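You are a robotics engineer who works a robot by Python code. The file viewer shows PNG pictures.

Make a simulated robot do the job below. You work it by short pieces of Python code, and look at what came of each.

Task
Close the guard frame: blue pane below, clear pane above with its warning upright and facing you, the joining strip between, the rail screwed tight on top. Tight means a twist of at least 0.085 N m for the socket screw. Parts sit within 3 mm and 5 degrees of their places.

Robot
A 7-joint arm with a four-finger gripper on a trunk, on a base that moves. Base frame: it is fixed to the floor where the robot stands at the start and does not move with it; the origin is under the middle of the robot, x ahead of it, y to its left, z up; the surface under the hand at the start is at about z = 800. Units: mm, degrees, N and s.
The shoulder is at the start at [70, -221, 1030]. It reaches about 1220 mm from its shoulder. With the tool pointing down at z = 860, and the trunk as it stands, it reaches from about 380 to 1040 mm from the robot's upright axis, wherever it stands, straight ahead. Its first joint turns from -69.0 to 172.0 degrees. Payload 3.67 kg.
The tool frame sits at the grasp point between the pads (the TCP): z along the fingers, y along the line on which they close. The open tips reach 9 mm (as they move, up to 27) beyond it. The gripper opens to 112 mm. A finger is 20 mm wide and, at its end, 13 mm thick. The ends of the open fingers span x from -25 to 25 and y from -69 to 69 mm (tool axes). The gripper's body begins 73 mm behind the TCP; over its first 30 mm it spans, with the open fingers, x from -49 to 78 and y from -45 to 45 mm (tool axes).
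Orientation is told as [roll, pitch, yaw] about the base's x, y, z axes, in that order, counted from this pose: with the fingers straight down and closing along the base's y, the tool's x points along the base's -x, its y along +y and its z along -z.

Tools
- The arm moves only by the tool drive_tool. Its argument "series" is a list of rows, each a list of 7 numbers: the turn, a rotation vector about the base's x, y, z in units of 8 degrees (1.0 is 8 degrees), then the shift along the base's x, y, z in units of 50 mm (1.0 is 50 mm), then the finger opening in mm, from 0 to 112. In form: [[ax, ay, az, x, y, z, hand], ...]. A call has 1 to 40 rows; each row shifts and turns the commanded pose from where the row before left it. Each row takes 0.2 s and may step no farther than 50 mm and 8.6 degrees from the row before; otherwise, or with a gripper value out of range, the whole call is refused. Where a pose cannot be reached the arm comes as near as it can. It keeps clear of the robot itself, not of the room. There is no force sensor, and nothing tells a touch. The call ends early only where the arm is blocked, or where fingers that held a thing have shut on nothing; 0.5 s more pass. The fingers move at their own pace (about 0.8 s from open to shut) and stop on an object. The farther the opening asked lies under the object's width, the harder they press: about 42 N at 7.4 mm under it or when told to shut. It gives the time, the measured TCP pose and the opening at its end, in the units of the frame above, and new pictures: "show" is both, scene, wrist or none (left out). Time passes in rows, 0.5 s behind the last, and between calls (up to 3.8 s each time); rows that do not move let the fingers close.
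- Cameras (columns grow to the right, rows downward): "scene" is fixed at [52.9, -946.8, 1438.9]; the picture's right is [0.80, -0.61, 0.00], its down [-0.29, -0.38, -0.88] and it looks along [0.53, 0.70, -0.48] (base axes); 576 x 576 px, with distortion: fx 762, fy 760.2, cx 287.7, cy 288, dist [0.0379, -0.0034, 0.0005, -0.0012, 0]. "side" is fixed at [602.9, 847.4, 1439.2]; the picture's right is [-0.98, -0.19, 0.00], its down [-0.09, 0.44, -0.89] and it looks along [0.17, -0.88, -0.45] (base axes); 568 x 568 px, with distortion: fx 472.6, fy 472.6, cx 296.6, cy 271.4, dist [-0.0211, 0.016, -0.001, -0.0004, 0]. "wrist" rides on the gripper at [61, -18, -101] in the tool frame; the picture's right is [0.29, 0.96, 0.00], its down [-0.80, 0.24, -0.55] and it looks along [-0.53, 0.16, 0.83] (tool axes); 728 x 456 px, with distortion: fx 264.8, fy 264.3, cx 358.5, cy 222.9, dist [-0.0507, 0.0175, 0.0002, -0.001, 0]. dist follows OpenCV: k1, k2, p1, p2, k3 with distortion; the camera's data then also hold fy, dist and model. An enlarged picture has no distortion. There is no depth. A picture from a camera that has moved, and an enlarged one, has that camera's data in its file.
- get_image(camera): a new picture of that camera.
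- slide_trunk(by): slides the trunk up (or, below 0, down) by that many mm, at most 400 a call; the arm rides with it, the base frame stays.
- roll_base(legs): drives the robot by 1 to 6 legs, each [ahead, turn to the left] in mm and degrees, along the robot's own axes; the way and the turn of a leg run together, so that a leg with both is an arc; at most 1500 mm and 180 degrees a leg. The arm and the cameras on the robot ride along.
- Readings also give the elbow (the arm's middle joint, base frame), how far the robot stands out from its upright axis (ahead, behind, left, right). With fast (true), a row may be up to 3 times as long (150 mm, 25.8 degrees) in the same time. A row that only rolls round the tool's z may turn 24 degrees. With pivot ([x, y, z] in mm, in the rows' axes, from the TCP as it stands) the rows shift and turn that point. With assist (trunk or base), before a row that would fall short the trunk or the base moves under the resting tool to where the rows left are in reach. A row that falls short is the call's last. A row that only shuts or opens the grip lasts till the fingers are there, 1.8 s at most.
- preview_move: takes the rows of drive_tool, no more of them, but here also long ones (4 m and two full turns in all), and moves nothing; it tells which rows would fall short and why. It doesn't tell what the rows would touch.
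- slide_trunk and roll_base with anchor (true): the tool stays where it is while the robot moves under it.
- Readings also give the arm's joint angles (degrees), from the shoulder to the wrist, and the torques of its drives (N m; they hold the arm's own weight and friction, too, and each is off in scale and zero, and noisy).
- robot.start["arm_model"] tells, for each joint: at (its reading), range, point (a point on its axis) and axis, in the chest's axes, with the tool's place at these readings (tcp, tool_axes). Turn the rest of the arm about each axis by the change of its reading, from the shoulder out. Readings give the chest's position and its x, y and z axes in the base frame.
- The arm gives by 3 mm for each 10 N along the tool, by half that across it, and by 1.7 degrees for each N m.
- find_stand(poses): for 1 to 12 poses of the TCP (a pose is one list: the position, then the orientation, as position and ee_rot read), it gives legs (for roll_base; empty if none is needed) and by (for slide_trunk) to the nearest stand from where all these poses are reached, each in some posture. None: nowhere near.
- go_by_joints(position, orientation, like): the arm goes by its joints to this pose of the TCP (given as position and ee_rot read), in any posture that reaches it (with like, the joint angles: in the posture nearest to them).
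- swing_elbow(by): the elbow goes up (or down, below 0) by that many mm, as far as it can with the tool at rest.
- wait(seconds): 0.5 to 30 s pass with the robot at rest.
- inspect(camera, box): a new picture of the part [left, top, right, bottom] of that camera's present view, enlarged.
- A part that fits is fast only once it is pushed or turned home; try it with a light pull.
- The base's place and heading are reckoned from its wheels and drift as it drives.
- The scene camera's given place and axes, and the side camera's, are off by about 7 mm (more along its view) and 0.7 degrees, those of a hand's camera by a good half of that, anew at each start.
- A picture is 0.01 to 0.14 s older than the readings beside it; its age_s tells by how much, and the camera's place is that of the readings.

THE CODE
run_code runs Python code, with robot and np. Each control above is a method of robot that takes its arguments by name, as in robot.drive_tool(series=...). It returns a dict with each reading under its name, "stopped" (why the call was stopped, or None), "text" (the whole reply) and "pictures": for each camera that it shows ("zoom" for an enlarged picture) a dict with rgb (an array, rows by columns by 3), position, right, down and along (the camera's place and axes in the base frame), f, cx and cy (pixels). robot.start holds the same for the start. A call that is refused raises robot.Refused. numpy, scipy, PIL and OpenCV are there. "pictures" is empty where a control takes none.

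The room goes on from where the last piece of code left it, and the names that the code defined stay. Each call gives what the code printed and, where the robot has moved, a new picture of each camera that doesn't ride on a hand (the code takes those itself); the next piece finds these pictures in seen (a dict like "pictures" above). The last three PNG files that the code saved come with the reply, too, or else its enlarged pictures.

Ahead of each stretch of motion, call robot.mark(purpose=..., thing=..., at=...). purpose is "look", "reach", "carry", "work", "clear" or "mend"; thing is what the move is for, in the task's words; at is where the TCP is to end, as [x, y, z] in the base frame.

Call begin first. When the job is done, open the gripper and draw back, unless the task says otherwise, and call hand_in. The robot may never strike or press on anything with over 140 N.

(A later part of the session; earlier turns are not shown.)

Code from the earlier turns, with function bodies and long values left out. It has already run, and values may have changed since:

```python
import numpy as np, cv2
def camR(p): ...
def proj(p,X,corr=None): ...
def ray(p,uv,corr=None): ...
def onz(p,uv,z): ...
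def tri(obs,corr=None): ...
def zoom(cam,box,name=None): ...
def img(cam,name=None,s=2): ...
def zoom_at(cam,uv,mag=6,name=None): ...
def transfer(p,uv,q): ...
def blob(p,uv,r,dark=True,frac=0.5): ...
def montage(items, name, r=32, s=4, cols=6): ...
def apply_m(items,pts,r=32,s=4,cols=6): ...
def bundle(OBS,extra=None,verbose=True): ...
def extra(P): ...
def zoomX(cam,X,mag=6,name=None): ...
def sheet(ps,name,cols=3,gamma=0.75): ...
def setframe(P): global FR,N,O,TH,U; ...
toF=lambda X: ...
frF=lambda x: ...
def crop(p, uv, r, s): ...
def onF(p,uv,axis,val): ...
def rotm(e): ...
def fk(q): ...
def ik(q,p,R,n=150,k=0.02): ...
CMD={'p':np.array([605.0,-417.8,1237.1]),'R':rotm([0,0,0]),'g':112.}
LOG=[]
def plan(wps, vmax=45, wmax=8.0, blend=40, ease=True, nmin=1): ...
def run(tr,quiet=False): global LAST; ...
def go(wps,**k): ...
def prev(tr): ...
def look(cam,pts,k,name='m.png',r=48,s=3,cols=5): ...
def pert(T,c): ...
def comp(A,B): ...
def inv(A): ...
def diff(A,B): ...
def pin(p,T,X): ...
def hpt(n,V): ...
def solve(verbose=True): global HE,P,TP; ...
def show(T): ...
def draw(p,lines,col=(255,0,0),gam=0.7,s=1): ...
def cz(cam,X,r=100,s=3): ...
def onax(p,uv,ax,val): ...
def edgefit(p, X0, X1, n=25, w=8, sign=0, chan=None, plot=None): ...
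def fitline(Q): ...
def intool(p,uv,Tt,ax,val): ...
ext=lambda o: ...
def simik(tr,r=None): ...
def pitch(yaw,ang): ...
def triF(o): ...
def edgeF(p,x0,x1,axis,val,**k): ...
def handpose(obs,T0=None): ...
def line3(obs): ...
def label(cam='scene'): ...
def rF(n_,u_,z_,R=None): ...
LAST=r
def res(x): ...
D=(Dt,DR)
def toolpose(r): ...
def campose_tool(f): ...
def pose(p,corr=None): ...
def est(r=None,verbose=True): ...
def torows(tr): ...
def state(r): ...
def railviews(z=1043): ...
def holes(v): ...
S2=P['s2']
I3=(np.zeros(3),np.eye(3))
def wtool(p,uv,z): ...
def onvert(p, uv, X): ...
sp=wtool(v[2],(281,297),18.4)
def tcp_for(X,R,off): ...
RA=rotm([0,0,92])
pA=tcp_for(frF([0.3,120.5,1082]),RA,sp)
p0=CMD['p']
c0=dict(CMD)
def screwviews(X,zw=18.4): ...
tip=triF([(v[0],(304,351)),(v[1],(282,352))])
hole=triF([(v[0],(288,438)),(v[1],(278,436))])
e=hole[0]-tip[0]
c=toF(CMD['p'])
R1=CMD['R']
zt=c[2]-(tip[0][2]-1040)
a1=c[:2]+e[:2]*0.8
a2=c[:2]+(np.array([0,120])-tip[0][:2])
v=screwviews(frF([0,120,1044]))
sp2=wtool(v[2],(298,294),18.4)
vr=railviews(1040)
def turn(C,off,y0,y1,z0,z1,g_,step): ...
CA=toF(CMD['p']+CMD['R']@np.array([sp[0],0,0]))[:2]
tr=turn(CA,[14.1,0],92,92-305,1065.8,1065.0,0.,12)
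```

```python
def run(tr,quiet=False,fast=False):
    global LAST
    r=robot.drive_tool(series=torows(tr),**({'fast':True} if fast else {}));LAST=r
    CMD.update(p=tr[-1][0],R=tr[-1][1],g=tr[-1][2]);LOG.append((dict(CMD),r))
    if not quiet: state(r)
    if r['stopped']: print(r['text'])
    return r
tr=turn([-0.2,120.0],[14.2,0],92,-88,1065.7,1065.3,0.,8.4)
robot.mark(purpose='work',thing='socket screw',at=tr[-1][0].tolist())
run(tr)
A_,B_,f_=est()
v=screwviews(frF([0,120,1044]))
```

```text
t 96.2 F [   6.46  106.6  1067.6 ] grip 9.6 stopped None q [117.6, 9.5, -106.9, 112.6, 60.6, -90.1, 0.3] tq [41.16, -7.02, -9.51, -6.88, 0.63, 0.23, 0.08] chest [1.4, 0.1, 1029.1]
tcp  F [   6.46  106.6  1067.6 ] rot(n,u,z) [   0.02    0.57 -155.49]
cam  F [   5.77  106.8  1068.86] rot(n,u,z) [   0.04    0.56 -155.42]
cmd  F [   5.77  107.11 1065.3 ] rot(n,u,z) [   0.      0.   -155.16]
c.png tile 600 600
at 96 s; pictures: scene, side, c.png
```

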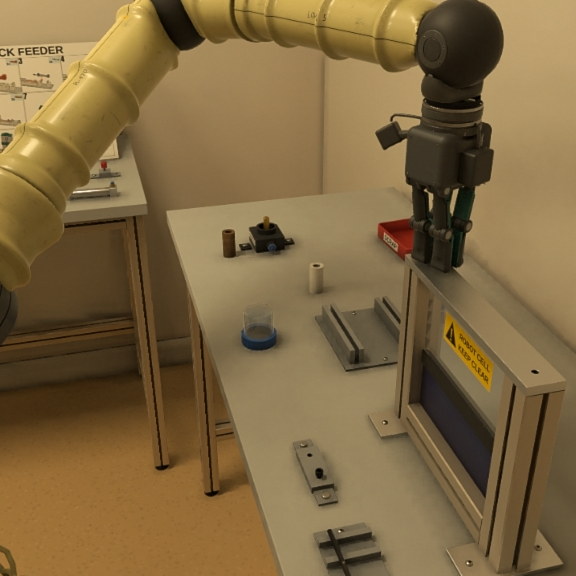

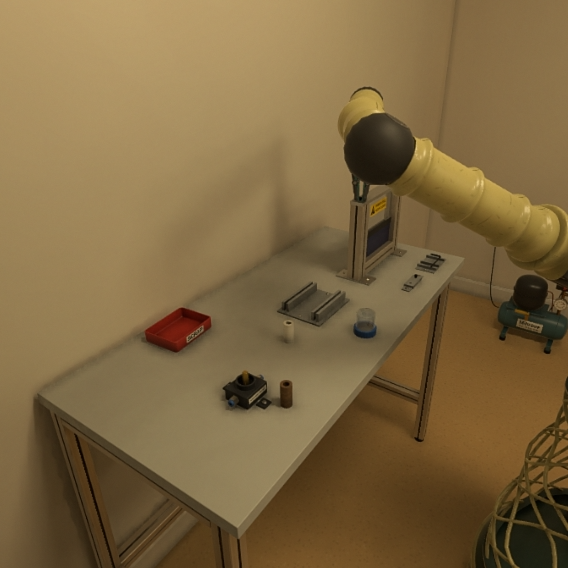

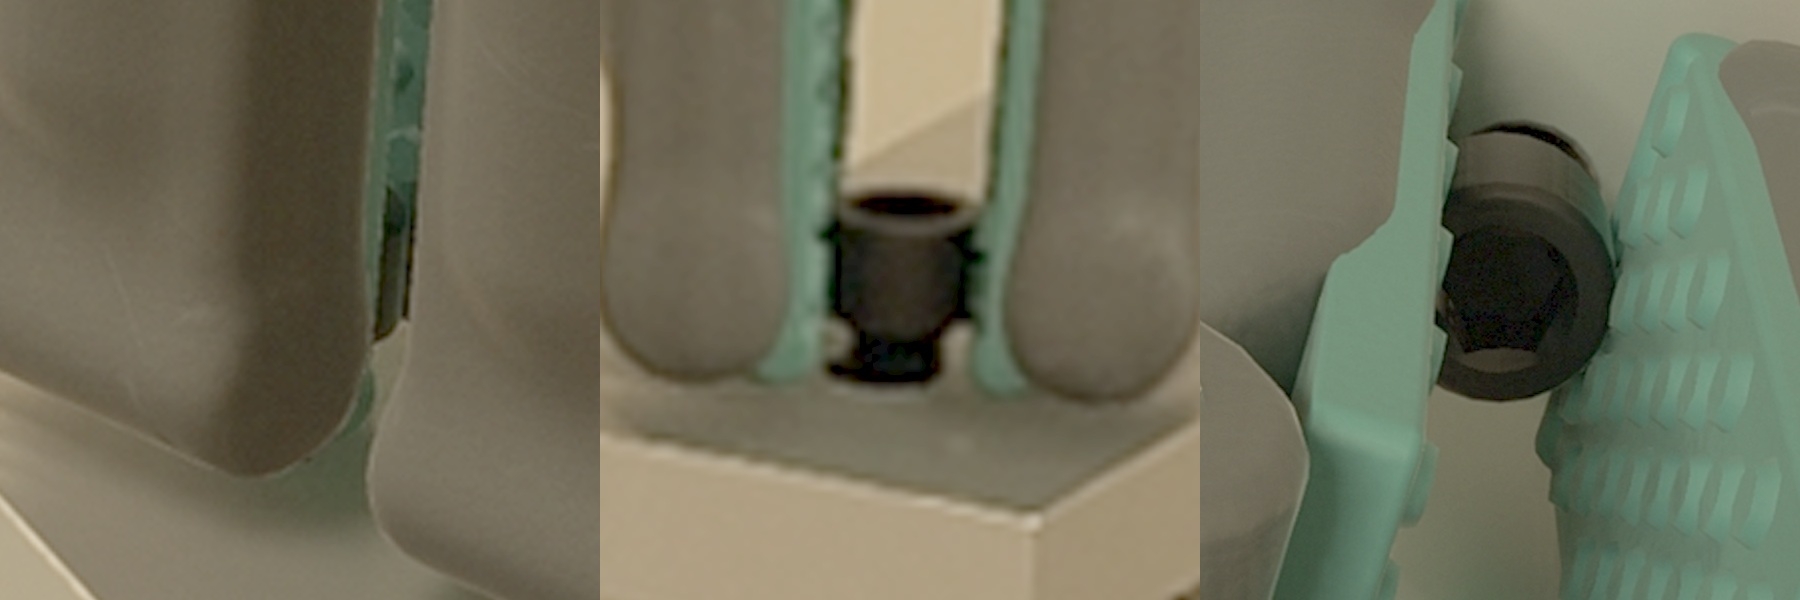

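```python
print('head top',onF(v[1],(308,206),1,120),'under',onF(v[1],(303,318),1,120),LAST['elbow'],LOG[-2][1]['elbow'])
print(LAST['text'])
def simel(tr,r,k=0.0,every=4):
    q=np.array(r['joint angles']);C=np.array(r['chest position']);Rb=D[1]@np.array(r['chest axes']).T
    for i,(p,R,g_) in enumerate(tr):
        q,e=ik(q,Rb.T@(p-C),Rb.T@R,n=8,k=k)
        if i%every==0 or i==len(tr)-1: print(i,q.round(0),(Rb@fk(q)[3][3]+C).round(0),toF(Rb@fk(q)[3][3]+C).round(0))
simel(tr,LOG[-2][1],every=8)
print()
simel(turn([-0.2,120.0],[14.2,0],-88,-268,1065.7,1065.3,0.,8.4),LAST)
```

```text
head top [  -0.16  120.   1049.63] under [  -0.26  120.   1042.97] [617.5, 52.5, 1275.3] [400.5, -52.5, 1501.8]
time: 96.2
position: [668.7, -424.5, 1067.6]
ee_rot: [0.1, 0.4, -88.0]
grip_width: 9.6
joint angles: [117.6, 9.5, -106.9, 112.6, 60.6, -90.1, 0.3]
joint torques: [41.16, -7.02, -9.51, -6.88, 0.63, 0.23, 0.08]
elbow: [617.5, 52.5, 1275.3]
joints allow a turn about the tool's z of: [180.0, -220.0]
trunk travel left (down, up): [-478.0, 362.0]
robot x, y, heading: [1.7, 2.2, 38.4]
stands out: [612.0, 280.0, 300.0, 803.0]
chest position: [1.4, 0.1, 1029.1]
chest axes: [[0.7819, 0.6234, 0.0001], [-0.6234, 0.7819, 0.0003], [0.0001, -0.0002, 1.0]]
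0 [ 156.    4.  -80.  115.   27.  -60. -144.] [ 406.  -55. 1500.] [-379.  350. 1500.]
8 [140.   4. -90. 113.  43. -70. -96.] [ 497.   16. 1427.] [-322.  451. 1427.]
16 [ 126.    7. -100.  112.   54.  -81.  -43.] [ 573.   44. 1341.] [-264.  506. 1341.]
23 [ 118.    9. -106.  113.   61.  -89.    0.] [ 615.   51. 1275.] [-227.  528. 1275.]

0 [ 117.   10. -107.  113.   61.  -90.    3.] [ 620.   51. 1268.] [-223.  530. 1268.]
4 [ 112.   11. -110.  114.   64.  -95.   30.] [ 639.   52. 1228.] [-205.  539. 1228.]
8 [ 107.   12. -114.  115.   67. -100.   59.] [ 656.   51. 1187.] [-190.  544. 1187.]
12 [ 102.   14. -116.  116.   69. -105.   90.] [ 668.   48. 1147.] [-177.  547. 1147.]
16 [  97.   15. -118.  116.   71. -110.  121.] [ 679.   42. 1109.] [-165.  545. 1109.]
20 [  93.   17. -120.  115.   73. -115.  152.] [ 687.   31. 1075.] [-154.  538. 1075.]
23 [  93.   16. -120.  115.   74. -115.  171.] [ 686.   32. 1075.] [-154.  539. 1075.]
at 96 s; pictures: none, as the robot has not moved
```

```python
tr=turn([-0.3,120.0],[14.3,0],-88,-223,1065.5,1065.3,0.,8.4)
tr+=[(tr[-1][0]+[0,0,1.5],tr[-1][1],0.),(tr[-1][0]+[0,0,1.5],tr[-1][1],20.)]
prev(tr);run(tr)
A_,B_,f_=est()
v=screwviews(frF([0,120,1044]))
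def carry_yaw(wps,y0,y1,g_,n,s0=0.0,s1=1.0,blend=25):
    # polyline path in n rows with an unwrapped yaw ramp
    pts=plan([(p,None,None) for p in wps],vmax=45,blend=blend,nmin=n);n=len(pts);out=[]
    w_=np.array([min(1,(i+1)/2.5,(n-i)/2.5) for i in range(n)]);S=np.cumsum(w_)/w_.sum()
    for (p,_,_),s in zip(pts,S):
        out.append((p,rotm([0,0,y0+(y1-y0)*np.clip((s-s0)/(s1-s0),0,1)]),g_))
    return out
R2=rotm([0,0,80]);p2=tcp_for(np.r_[S2[:2],852],R2,[14,0])
tr=carry_yaw([CMD['p']+[0,0,40],frF([-150,70,1095]),p2+[0,0,90],p2],-223,80,20.,20,0.0,0.9)
prev(tr);simel(tr,LAST,every=2)
for t in tr: print(toF(t[0]).round(0),end=' ')
```

```text
every row is in reach
t 100.7 F [ -13.99  124.87 1067.  ] grip 20.4 stopped None q [111.1, 8.5, -110.7, 115.4, 63.4, -95.6, 132.0] tq [42.53, -4.69, -10.71, -5.37, -0.02, 0.18, 0.0] chest [1.8, 0.1, 1029.4]
tcp  F [ -13.99  124.87 1067.  ] rot(n,u,z) [-0.1   0.32 69.91]
cam  F [ -13.37  123.84 1068.56] rot(n,u,z) [-0.12  0.37 70.06]
cmd  F [ -13.72  124.93 1066.8 ] rot(n,u,z) [ 0.    0.   69.84]
c.png tile 600 600
every row is in reach
0 [ 113.    8. -111.  115.   62.  -95.  125.] [ 625.   73. 1240.] [-227.  553. 1240.]
2 [ 121.    5. -109.  114.   56.  -91.   96.] [ 589.   74. 1301.] [-260.  540. 1301.]
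4 [ 129.    2. -106.  119.   49.  -82.   60.] [ 536.   73. 1366.] [-309.  518. 1366.]
6 [ 140.   -2. -103.  124.   41.  -73.   27.] [ 466.   58. 1432.] [-368.  477. 1432.]
8 [151.  -4. -98. 128.  31. -64.  -3.] [ 385.   26. 1488.] [-429.  416. 1488.]
10 [162.  -3. -90. 132.  23. -53. -30.] [ 328.  -41. 1525.] [-456.  333. 1525.]
12 [170.   2. -84. 135.  12. -44. -55.] [ 299. -113. 1540.] [-454.  255. 1540.]
14 [170.   7. -82. 137.   4. -36. -82.] [ 327. -148. 1533.] [-415.  234. 1533.]
16 [ 170.   12.  -80.  139.   -5.  -29. -107.] [ 355. -185. 1522.] [-375.  210. 1522.]
18 [ 170.   18.  -81.  139.   -2.  -23. -121.] [ 383. -225. 1506.] [-334.  184. 1506.]
19 [ 170.   19.  -81.  140.    1.  -21. -124.] [ 388. -234. 1502.] [-326.  178. 1502.]
[ -14.  125. 1076.] [ -14.  125. 1094.] [ -25.  120. 1105.] [ -46.  112. 1104.] [ -68.  103. 1102.] [ -89.   94. 1100.] [-111.   86. 1098.] [-132.   77. 1096.] [-147.   71. 1086.] [-151.   67. 1067.] [-153.   65. 1044.] [-154.   62. 1020.] [-155.   60.  997.] [-156.   57.  974.] [-157.   55.  950.] [-158.   54.  927.] [-158.   54.  904.] [-158.   54.  880.] [-158.   54.  861.] [-158.   54.  852.]
at 101 s; pictures: scene, side, c.png
```

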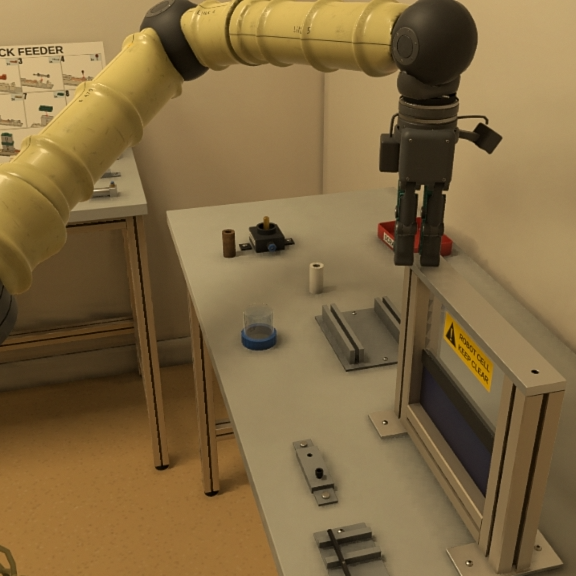

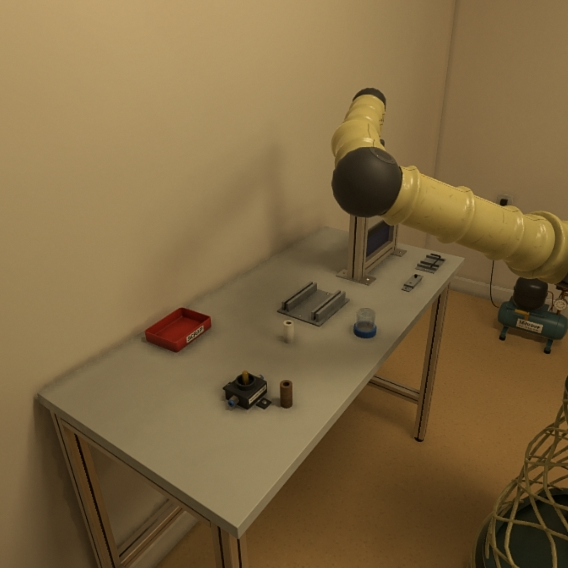

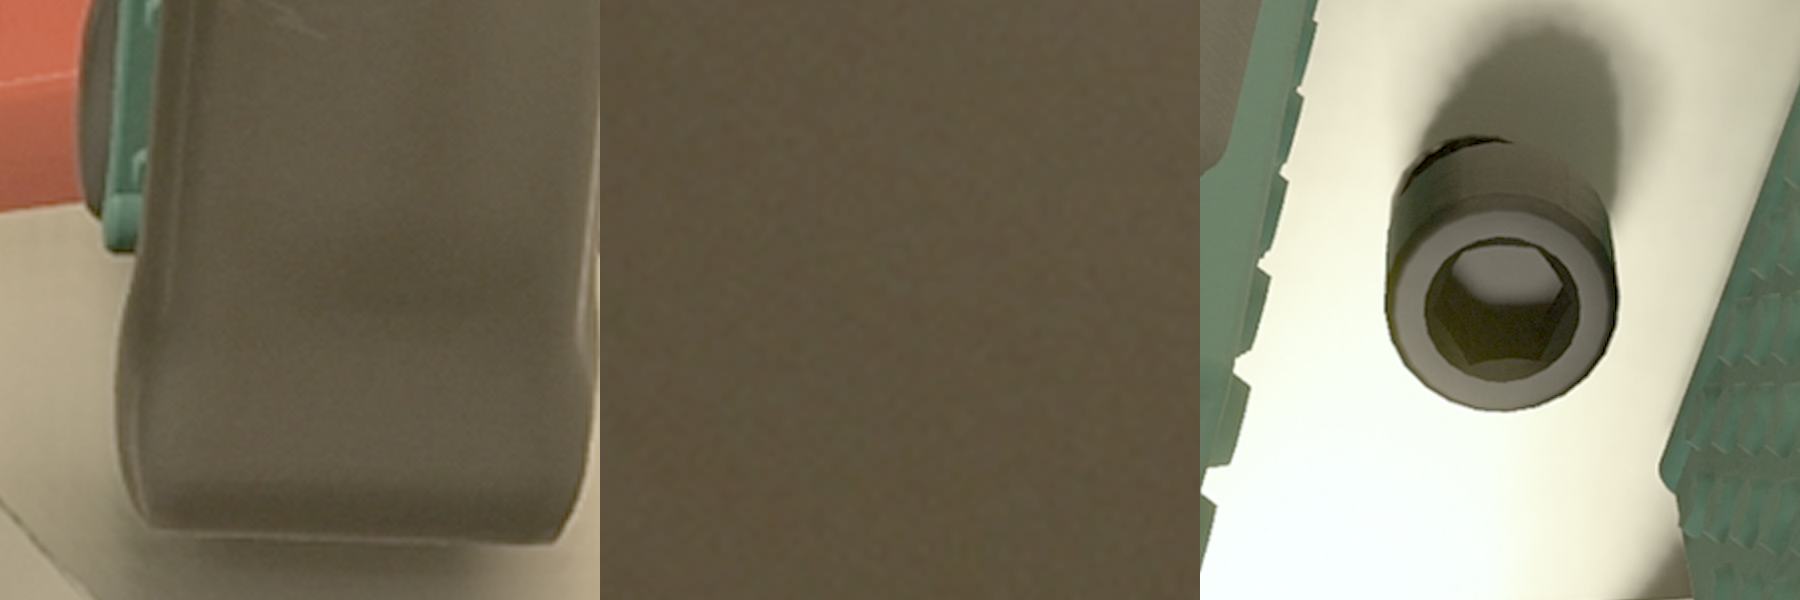

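```python
robot.mark(purpose='reach',thing='second socket screw',at=(p2-[0,0,13]).tolist())
tr=carry_yaw([CMD['p']+[0,0,40],frF([-150,70,1095]),p2+[0,0,90],p2],-223,80,20.,21,0.03,0.92);tr.append(tr[-1])
run(tr,fast=True)
A_,B_,f_=est()
it3=look('wrist',{'s2':S2},None,r=100,s=3)
va=[cz('scene',frF([0,120,1044]),75,4),cz('side',frF([0,120,1044]),37.5,8)];sheet(va,'c.png',gamma=0.5)
```

```text
t 105.4 F [-156.89   53.84  852.5 ] grip 20.4 stopped None q [166.1, 17.5, -82.3, 139.4, 28.5, -24.2, -150.3] tq [11.49, -15.36, -0.69, -5.19, 0.24, 0.05, 0.1] chest [1.6, 0.1, 1029.5]
tcp  F [-156.89   53.84  852.5 ] rot(n,u,z) [-0.03  0.3  12.61]
cam  F [-158.11   54.49  853.83] rot(n,u,z) [-0.09  0.2  12.6 ]
cmd  F [-157.95   53.9   852.  ] rot(n,u,z) [ 0.    0.   12.84]
c.png tile 600 600
at 105 s; pictures: scene, side, m.png, c.png
```

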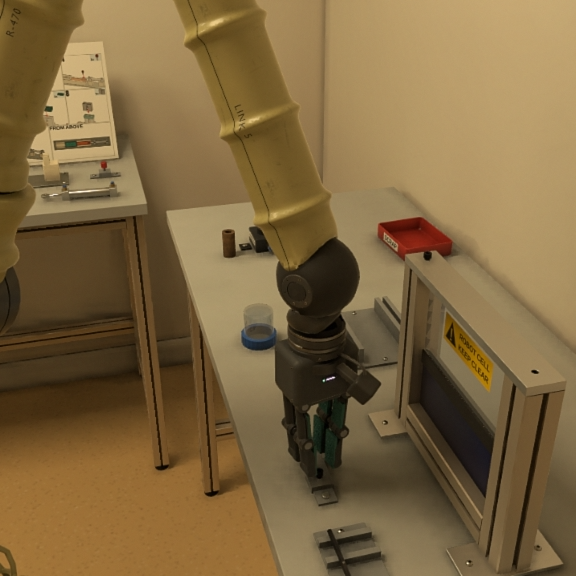

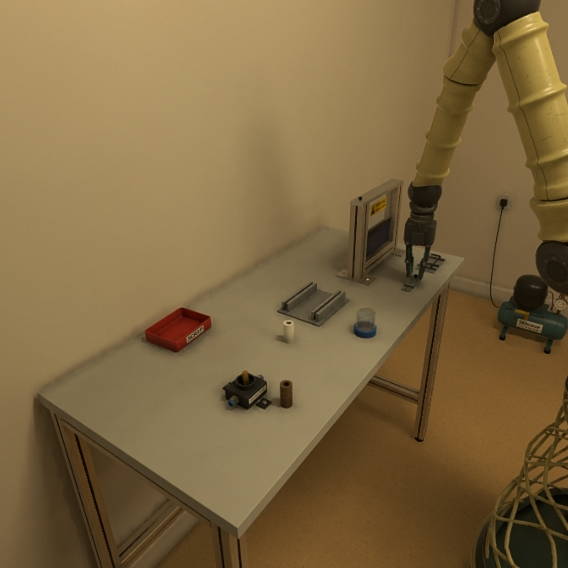

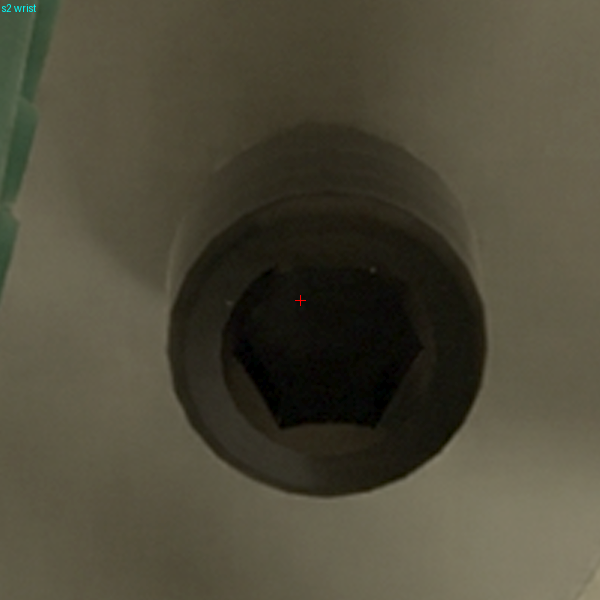

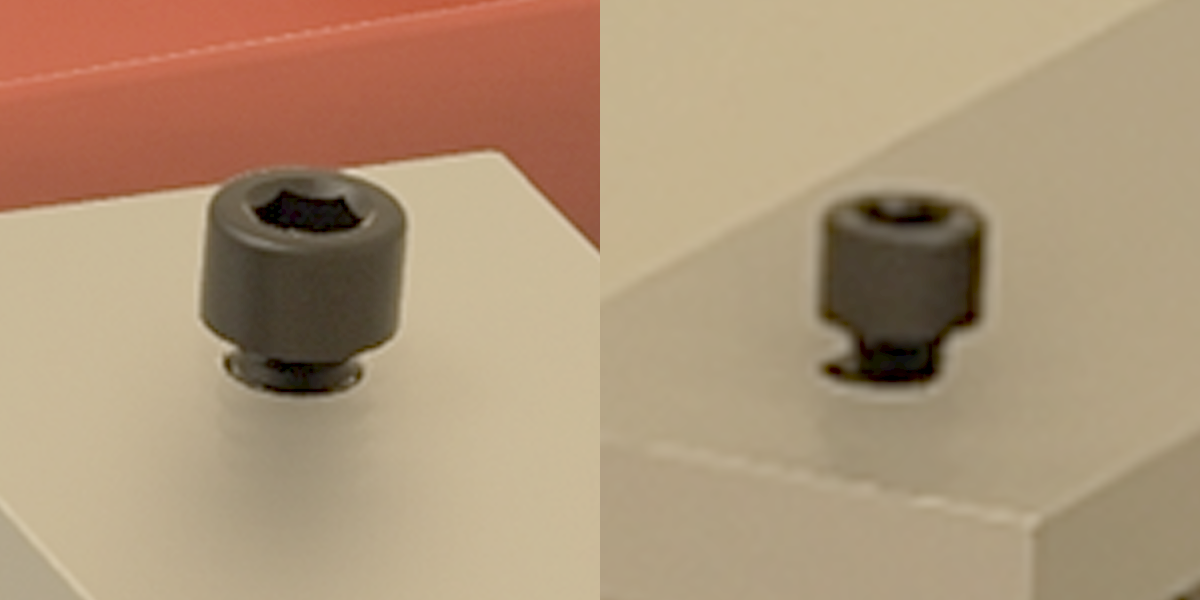

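```python
print('A top',triF([(va[0],(308,202)),(va[1],(306,213))]))
q=wtool(*apply_m(it3,[(328,349)],r=100,s=3)[0][1:],33.2);print(q)
assert abs(q[0]-14)<2.5 and abs(q[1])<2
R1=CMD['R'];p0=np.r_[(CMD['p']+R1@np.array([0,q[1]*0.7,0]))[:2],838.2]
tr=plan([(p0,None,16)],vmax=8);tr.append((p0,R1,0.));run(tr)
assert 9<LAST['grip_width']<10.5
RB=rotm([0,0,84]);pB=tcp_for(frF([-0.1,-119.4,1081]),RB,[q[0],0])
robot.mark(purpose='carry',thing='second socket screw',at=(pB-[0,0,14]).tolist())
tr=[(p0+[0,0,z],CMD['R'],0.) for z in(4,12,26)];c0=dict(CMD);CMD['p']=tr[-1][0]
tr+=plan([(frF([-100,-50,1100]),RB,None),(pB+[0,0,17],None,None),(pB,None,None)],vmax=36,blend=25);CMD.update(c0);tr.append(tr[-1])
prev(tr);run(tr)
A_,B_,f_=est()
def screwviews(X,zw=18.4):
    f=img('wrist');f['T']=I3;z=zoom_at('wrist',proj(f,np.array([14,0,zw])));z['T']=I3
    v=[cz('scene',X,100,3),cz('side',X,37.5,8),crop(z,proj(z,np.array([14,0,zw])),150,2)]
    sheet(v,'c.png',gamma=0.5);return v
v=screwviews(frF([0,-120,1048]))
```

```text
A top (array([  -0.04,  120.08, 1049.28]), array([0.07, 0.07]))
[13.64  0.95 33.2 ]
t 106.9 F [-158.7    53.53  839.7 ] grip 9.5 stopped None q [166.9, 19.3, -81.8, 139.8, 28.6, -21.6, -150.5] tq [10.85, -17.05, -1.05, -4.59, -0.04, 0.12, 0.18] chest [1.6, -0.0, 1029.4]
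every row is in reach
t 110.4 F [  -4.68 -106.82 1083.4 ] grip 9.5 stopped None q [165.3, 18.3, -98.2, 103.2, 19.3, -62.1, -153.4] tq [8.56, -21.78, -3.91, -11.86, 0.18, 0.17, 0.07] chest [1.6, -0.0, 1029.2]
tcp  F [  -4.68 -106.82 1083.4 ] rot(n,u,z) [-0.01  0.1  17.01]
cam  F [  -4.85 -108.22 1081.74] rot(n,u,z) [-0.12  0.05 17.12]
cmd  F [  -4.05 -106.35 1081.  ] rot(n,u,z) [ 0.    0.   16.84]
c.png tile 600 600
at 110 s; pictures: scene, side, c.png
```

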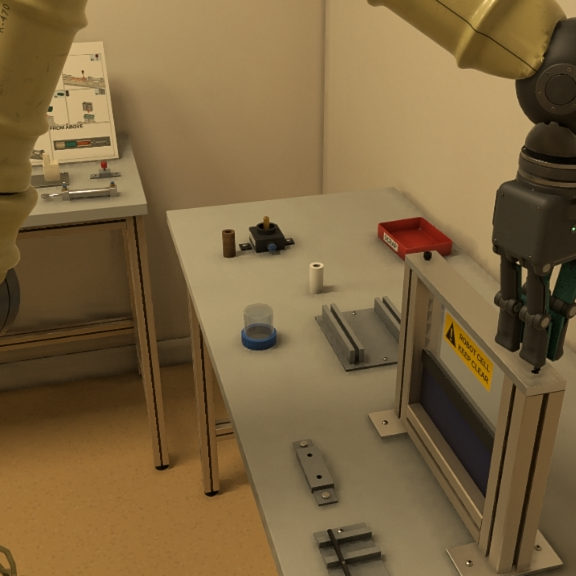

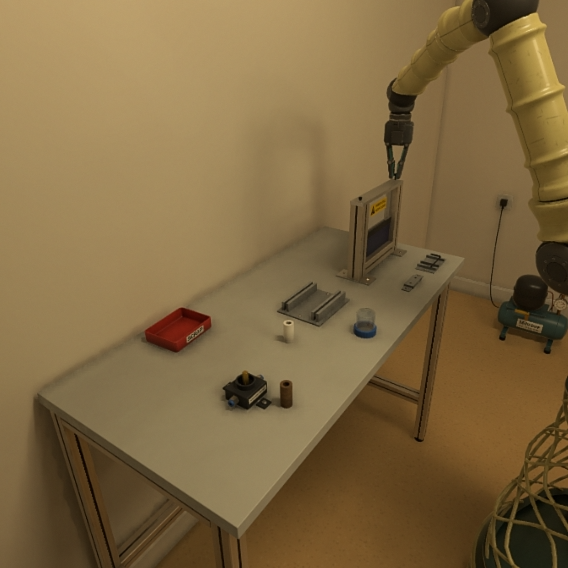

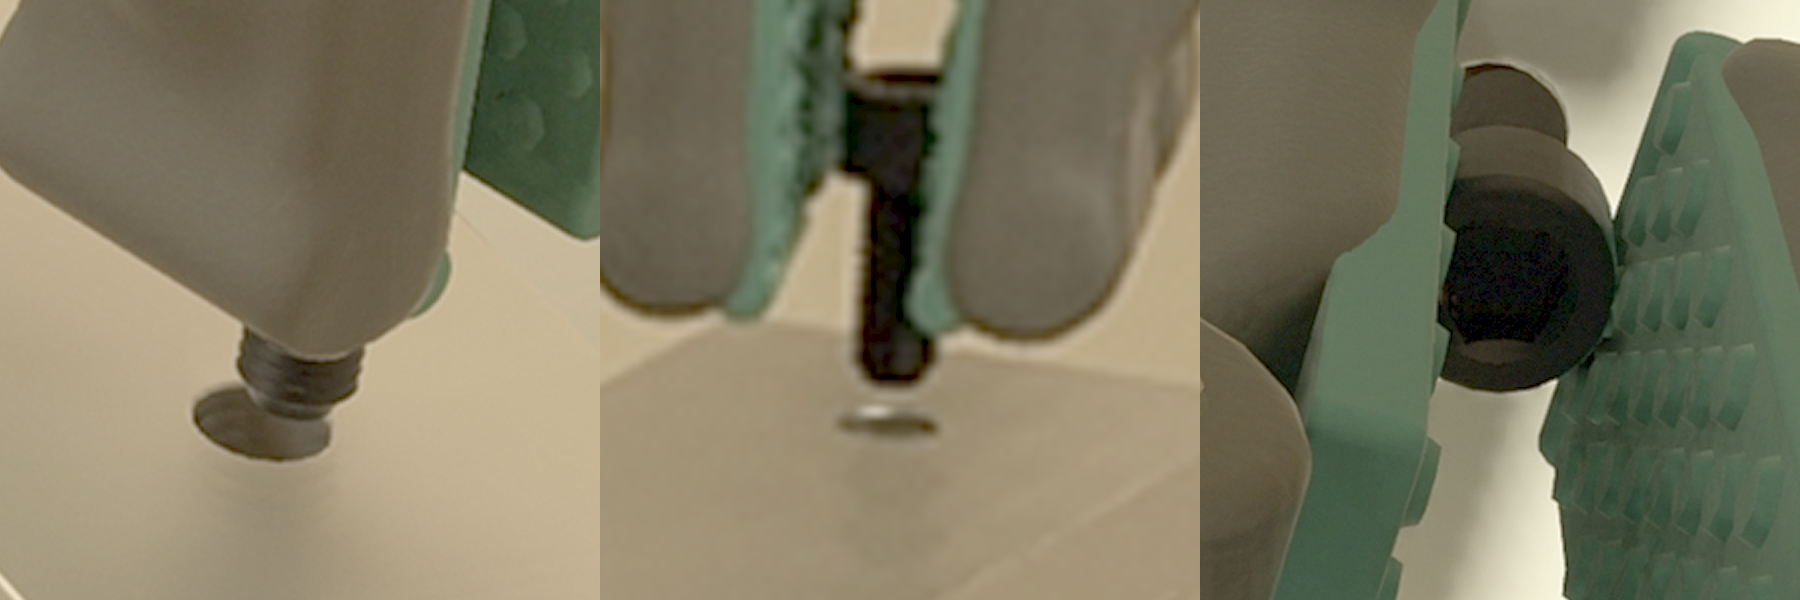

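```python
tip=triF([(v[0],(294,398)),(v[1],(291,380))]);hole=triF([(v[0],(262,422)),(v[1],(288,422))]);print(tip,hole)
spB=wtool(v[2],(299,281),19.4);print(spB)
e=hole[0]-tip[0];assert np.abs(e[:2]).max()<2.2
c=toF(CMD['p']);R1=CMD['R'];zt=c[2]-(tip[0][2]-1040)
a2=c[:2]+(np.array([0,-119.9])-tip[0][:2]);a1=(c[:2]+e[:2]+a2)/2
tr=[(frF(np.r_[a1,zt+d]),R1,0.) for d in(2.5,1,-0.5,-2.5)]+[(frF(np.r_[a2,zt+d]),R1,0.) for d in(-5,-7.5,-9,-10.3,-11.3)]
run(tr)
A_,B_,f_=est()
v=screwviews(frF([0,-120,1044]))
```

```text
(array([   0.3 , -120.59, 1042.41]), array([0.08, 0.08])) (array([  -0.31, -119.16, 1040.04]), array([0.04, 0.04]))
[14.39 -0.15 19.4 ]
t 112.4 F [  -3.74 -106.22 1069.  ] grip 9.5 stopped None q [165.3, 18.8, -97.7, 104.1, 19.3, -60.7, -153.1] tq [7.95, -19.61, -0.68, -11.4, 0.48, 0.18, 0.01] chest [1.2, -0.0, 1029.3]
tcp  F [  -3.74 -106.22 1069.  ] rot(n,u,z) [-0.14  0.28 16.91]
cam  F [  -5.17 -106.71 1069.53] rot(n,u,z) [-0.13  0.26 16.9 ]
cmd  F [  -4.35 -105.66 1067.29] rot(n,u,z) [ 0.    0.   16.84]
c.png tile 600 600
at 112 s; pictures: scene, side, c.png
```

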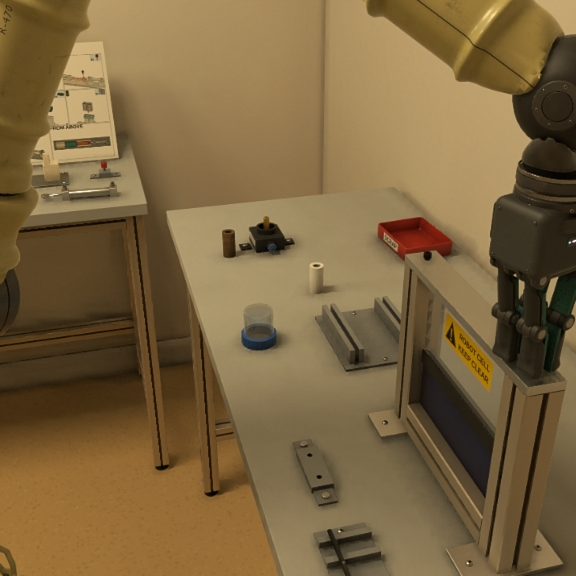

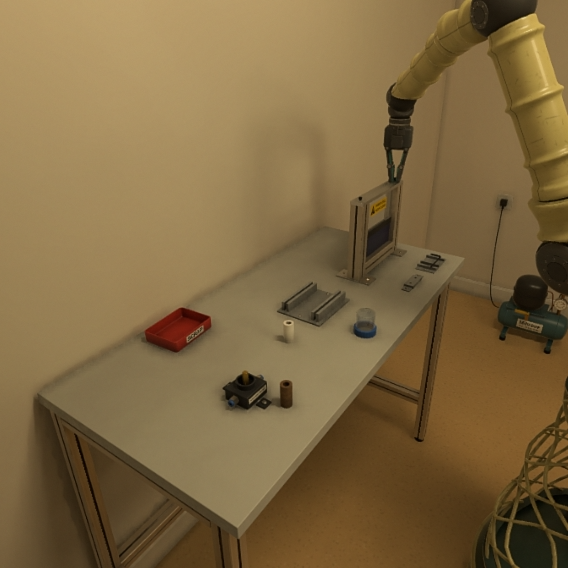

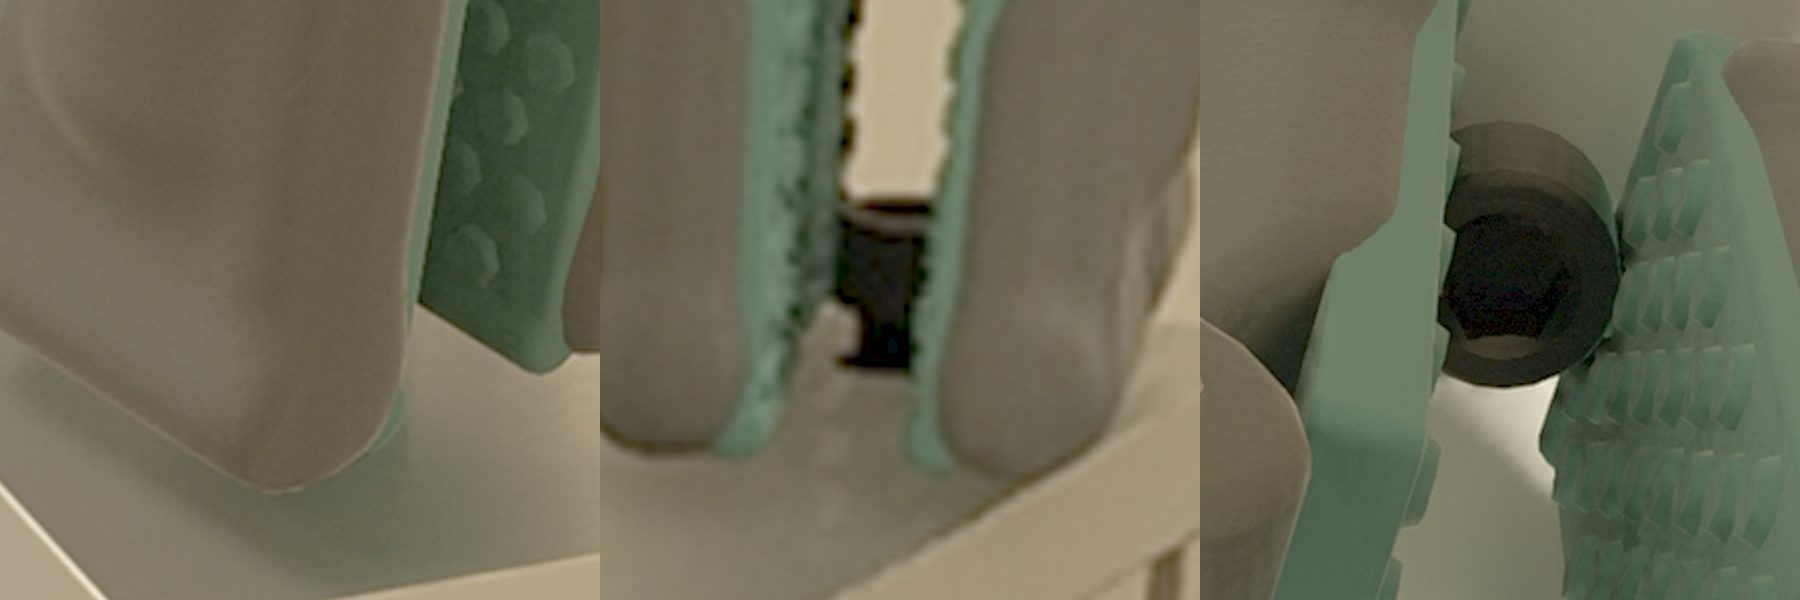

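```python
print('B top',onF(v[1],(297,208),1,-120))
CB=np.array([0.,-119.8])
tr=turn(CB,[14.6,0],84,-231,1067.2,1066.4,0.,12)
robot.mark(purpose='work',thing='second socket screw',at=tr[-1][0].tolist())
prev(tr);run(tr,fast=True)
A_,B_,f_=est()
v1=screwviews(frF([0,-120,1044]))
def back(C,y0,y1,z1,off=[14.2,0],relax=1.0):
    p=CMD['p']+[0,0,relax]
    tr=[(p,CMD['R'],CMD['g']),(p,CMD['R'],19.)] if relax else [(p,CMD['R'],19.)]
    tr+=turn(C,off,y0,y1,p[2],z1,19.,23)
    return run(tr,fast=True)
back(CB,-231,84,1067.0)
A_,B_,f_=est()
v=screwviews(frF([0,-120,1044]));sheet(v1+v,'c.png',gamma=0.5)
```

```text
B top [   0.79 -120.   1050.01]
every row is in reach
t 118.4 F [ -12.64 -112.94 1068.3 ] grip 9.5 stopped None q [115.1, 34.8, -118.2, 104.7, 66.5, -96.5, 123.4] tq [24.97, -10.9, -11.51, -6.68, 1.16, 0.75, 0.11] chest [1.7, 0.3, 1029.3]
tcp  F [ -12.64 -112.94 1068.3 ] rot(n,u,z) [-0.22  0.36 61.61]
cam  F [ -12.14 -112.59 1069.  ] rot(n,u,z) [-0.24  0.3  61.66]
cmd  F [ -12.87 -112.91 1066.4 ] rot(n,u,z) [ 0.    0.   61.84]
c.png tile 600 600
t 122.6 F [  -3.63 -107.25 1069.2 ] grip 19.2 stopped None q [169.8, 18.4, -95.5, 104.1, 13.6, -59.2, -148.1] tq [3.78, -23.12, -1.91, -12.11, 0.21, 0.0, 0.13] chest [1.5, -0.1, 1029.6]
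tcp  F [  -3.63 -107.25 1069.2 ] rot(n,u,z) [-0.23  0.17 16.91]
cam  F [  -3.39 -107.55 1068.29] rot(n,u,z) [-0.18  0.07 16.88]
cmd  F [  -4.11 -106.21 1067.  ] rot(n,u,z) [ 0.    0.   16.84]
c.png tile 600 600
c.png tile 600 600
at 123 s; pictures: scene, side, c.png
```

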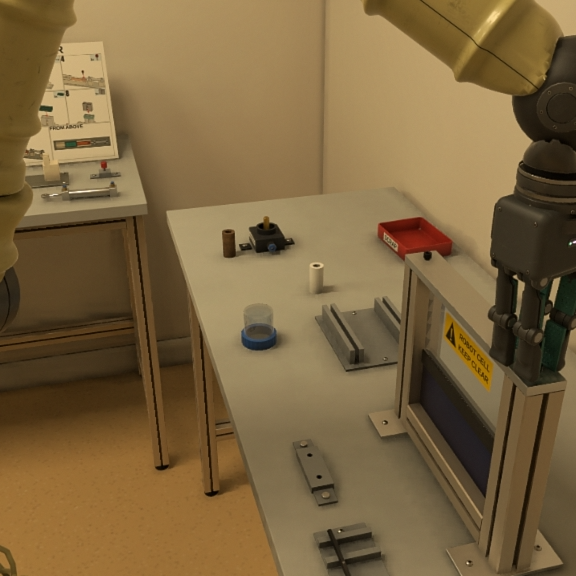

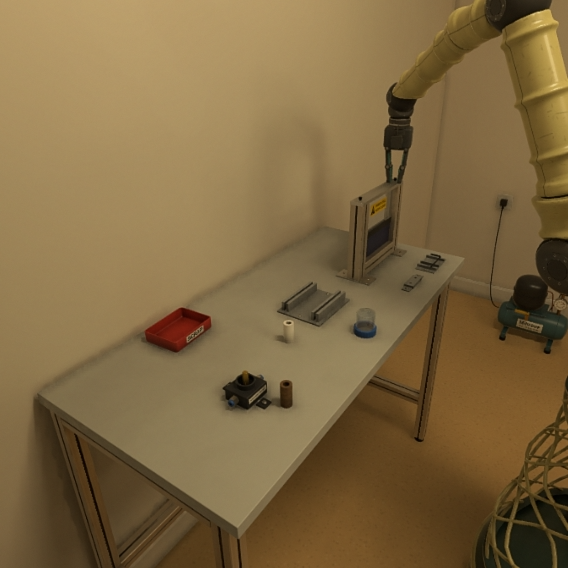

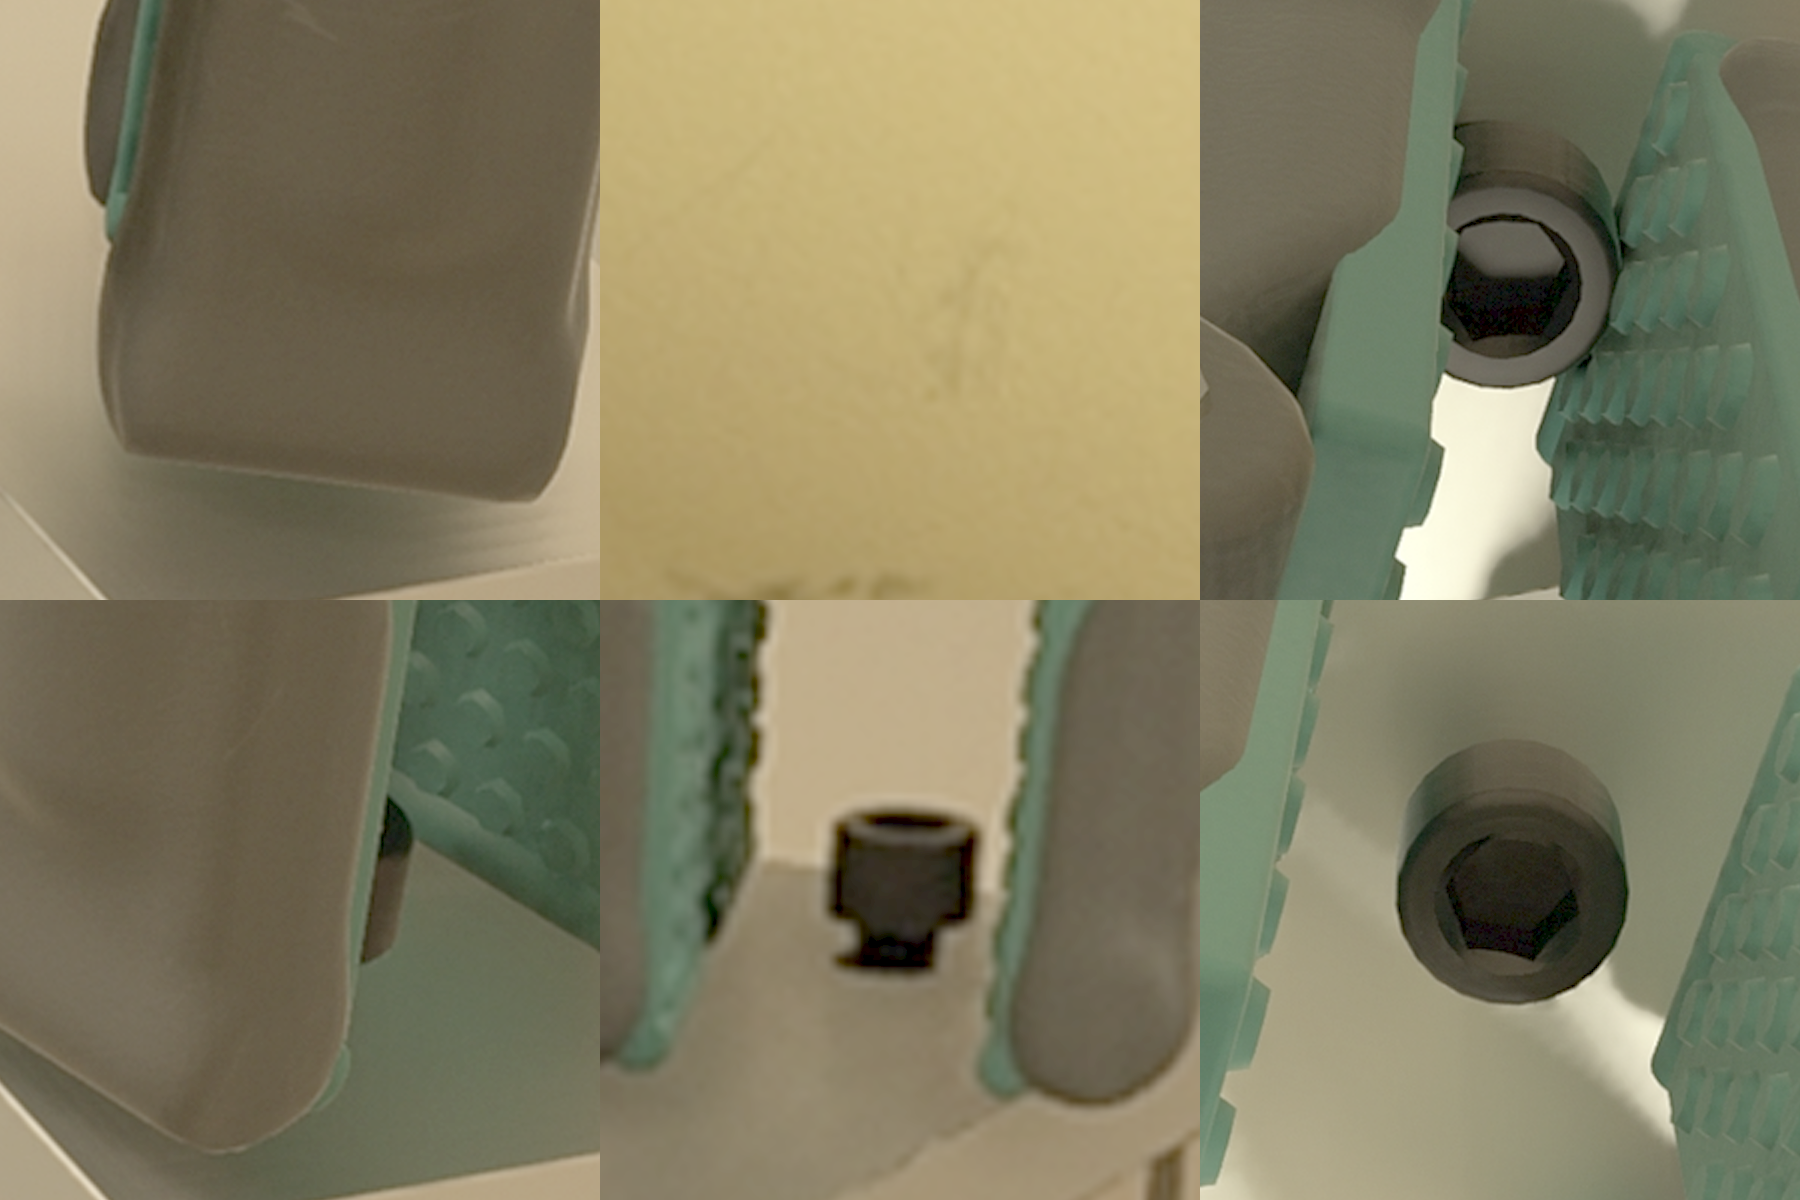

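```python
print('B top',onF(v[1],(306,222),1,-120))
def stroke(C,y0,y1,z0,off=[14.2,0],step=13,g_=0.):
    R=rotm([0,0,y0]);p=tcp_for(frF([C[0],C[1],z0]),R,off)
    tr=([(p,R,CMD['g'])] if np.linalg.norm(p-CMD['p'])>0.01 else [])+[(p,R,g_)]
    tr+=turn(C,off,y0,y1,z0,z0-abs(y1-y0)/360,g_,step)
    r=run(tr,fast=True);assert not r['stopped'] and 9<r['grip_width']<10.5
    return r
CB=np.array([-0.3,-119.4])
pics=[]
for z0,zn in((1066.3,1065.9),(1065.9,1065.7),(1065.7,1065.5)):
    stroke(CB,84,-231,z0);pics.append(screwviews(frF([0,-120,1044]))[2])
    back(CB,-231,84,zn);v=screwviews(frF([0,-120,1044]));pics+=v[1:]
A_,B_,f_=est()
sheet(pics,'c.png',gamma=0.5)
```

```text
B top [   0.08 -120.   1049.19]
t 128.9 F [ -12.05 -114.1  1067.8 ] grip 9.6 stopped None q [115.6, 34.7, -118.0, 104.6, 66.1, -96.3, 123.8] tq [25.11, -13.44, -12.03, -7.39, 1.55, 0.15, -0.03] chest [1.3, -0.0, 1029.3]
c.png tile 600 600
t 133.1 F [  -3.81 -106.57 1069.6 ] grip 18.9 stopped None q [169.9, 18.3, -95.4, 104.0, 13.4, -59.5, -148.2] tq [5.16, -21.33, -1.22, -12.3, 0.11, 0.03, 0.14] chest [1.5, -0.1, 1028.8]
c.png tile 600 600
t 139.3 F [ -13.29 -113.2  1069.  ] grip 10.1 stopped None q [115.9, 34.4, -118.0, 104.7, 65.9, -95.9, 124.1] tq [25.14, -13.35, -11.45, -8.5, 1.68, 0.11, 0.0] chest [1.3, -0.0, 1029.3]
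c.png tile 600 600
t 143.5 F [  -2.78 -106.69 1069.7 ] grip 18.8 stopped None q [170.0, 18.3, -95.4, 103.9, 13.4, -59.4, -148.2] tq [6.25, -21.99, -1.94, -12.63, 0.11, 0.15, 0.09] chest [1.6, -0.1, 1029.2]
c.png tile 600 600
t 149.5 F [ -12.79 -113.11 1067.9 ] grip 8.7 stopped None q [116.2, 34.4, -118.2, 104.6, 65.8, -96.0, 123.6] tq [25.03, -13.9, -11.97, -7.85, 1.67, -0.28, -0.04] chest [1.7, -0.2, 1028.7]
Traceback (most recent call last):
  File "code69", line 12, in <module>
    stroke(CB,84,-231,z0);pics.append(screwviews(frF([0,-120,1044]))[2])
    ~~~~~~^^^^^^^^^^^^^^^
  File "code69", line 7, in stroke
    r=run(tr,fast=True);assert not r['stopped'] and 9<r['grip_width']<10.5
                               ^^^^^^^^^^^^^^^^^^^^^^^^^^^^^^^^^^^^^^^^^^^
AssertionError
at 149 s; pictures: scene, side, c.png
```

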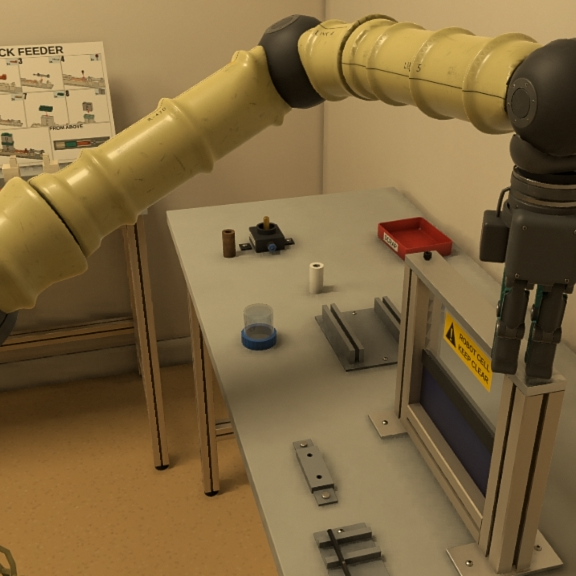

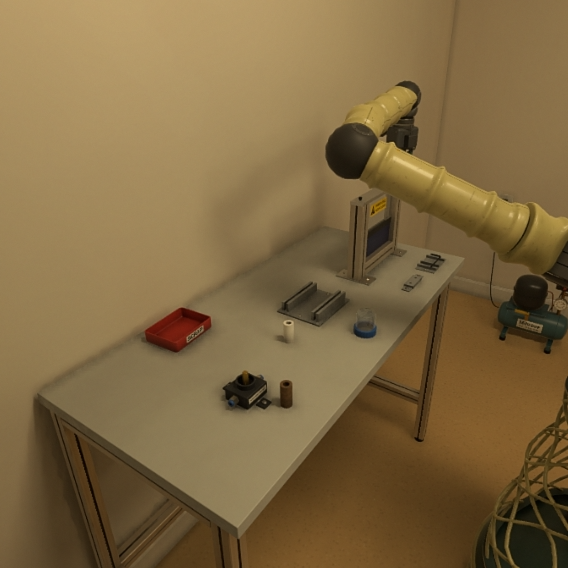

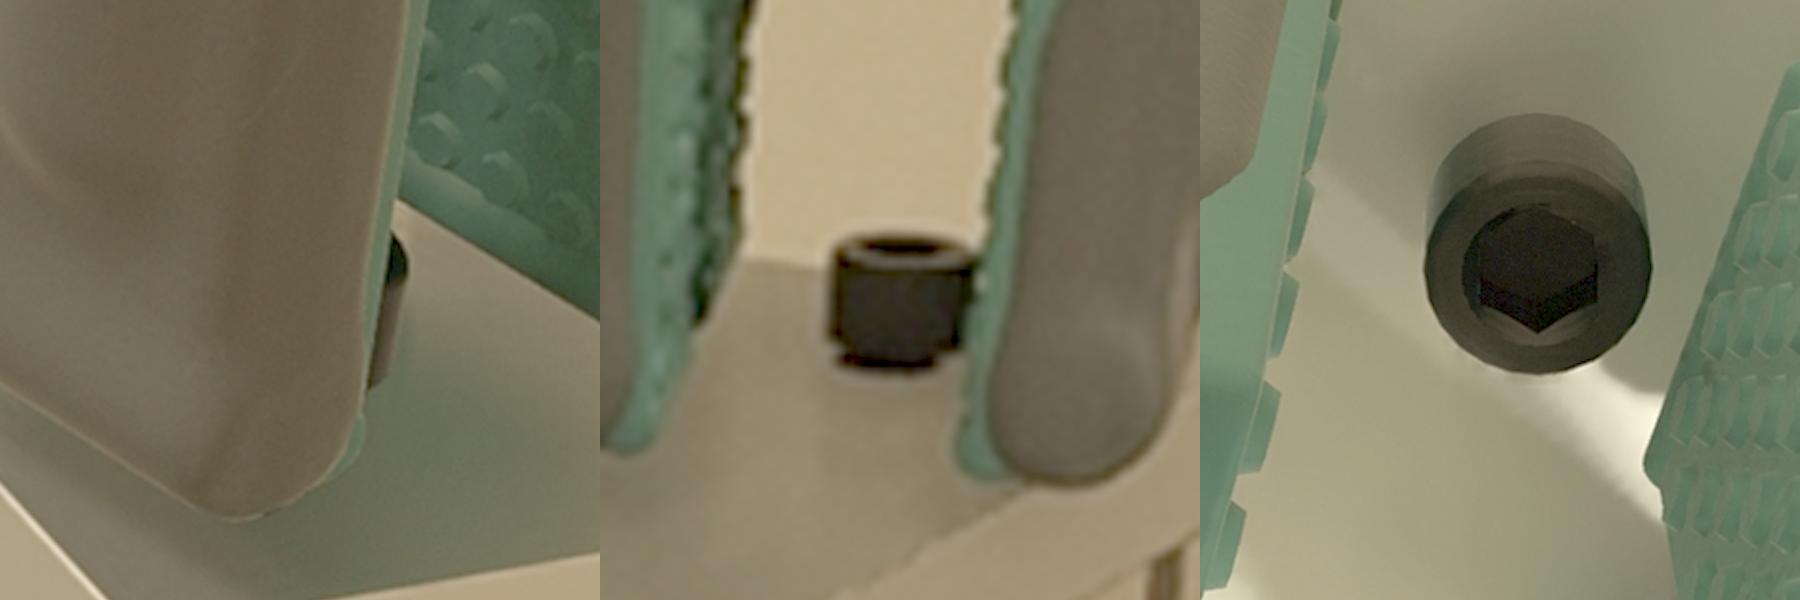

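```python
print('B top before last stroke',onF(v[1],(305,246),1,-120))
A_,B_,f_=est()
v1=screwviews(frF([0,-120,1044]))
sheet(pics+v1,'c.png',gamma=0.5)
for c_,r_ in LOG[-22:]:
    print(round(r_['time'],1),(toF(toolpose(r_)[0])-toF(c_['p'])).round(1),r_['grip_width'])
```

```text
B top before last stroke [  -0.01 -120.   1047.6 ]
tcp  F [ -12.79 -113.11 1067.9 ] rot(n,u,z) [ 0.22  0.25 61.81]
cam  F [ -11.94 -112.39 1068.8 ] rot(n,u,z) [ 0.18  0.17 61.89]
cmd  F [ -12.82 -112.7  1064.83] rot(n,u,z) [ 0.    0.   61.84]
c.png tile 600 600
c.png tile 600 600
70.1 [-1.3 -0.9  0.9] 40.3
76.5 [ 0.4 -0.3  0.2] 40.3
77.5 [ 1.3 -0.7  0.8] 40.3
78.7 [-0.3 -0.7  0.7] 53.5
81.8 [-0.1  0.4  1.1] 22.7
83.4 [0.1 0.6 0.3] 0.0
85.2 [ 0.3  0.9 -0.8] 9.6
88.9 [ 0.5 -0.2  1.6] 9.6
90.8 [0.9 0.1 2.1] 9.6
96.2 [ 0.7 -0.5  2.3] 9.6
100.7 [-0.3 -0.1  0.2] 20.4
105.4 [ 1.1 -0.1  0.5] 20.4
106.9 [-0.1 -0.2  1.5] 9.5
110.4 [-0.6 -0.5  2.4] 9.5
112.4 [ 0.6 -0.6  1.7] 9.5
118.4 [ 0.2 -0.   1.9] 9.5
122.6 [ 0.5 -1.   2.2] 19.2
128.9 [ 0.8 -1.4  2.4] 9.6
133.1 [ 0.6 -0.8  3.7] 18.9
139.3 [-0.5 -0.5  4. ] 10.1
143.5 [ 1.6 -0.9  4. ] 18.8
149.5 [ 0.  -0.4  3.1] 8.7
at 149 s; pictures: c.png
```

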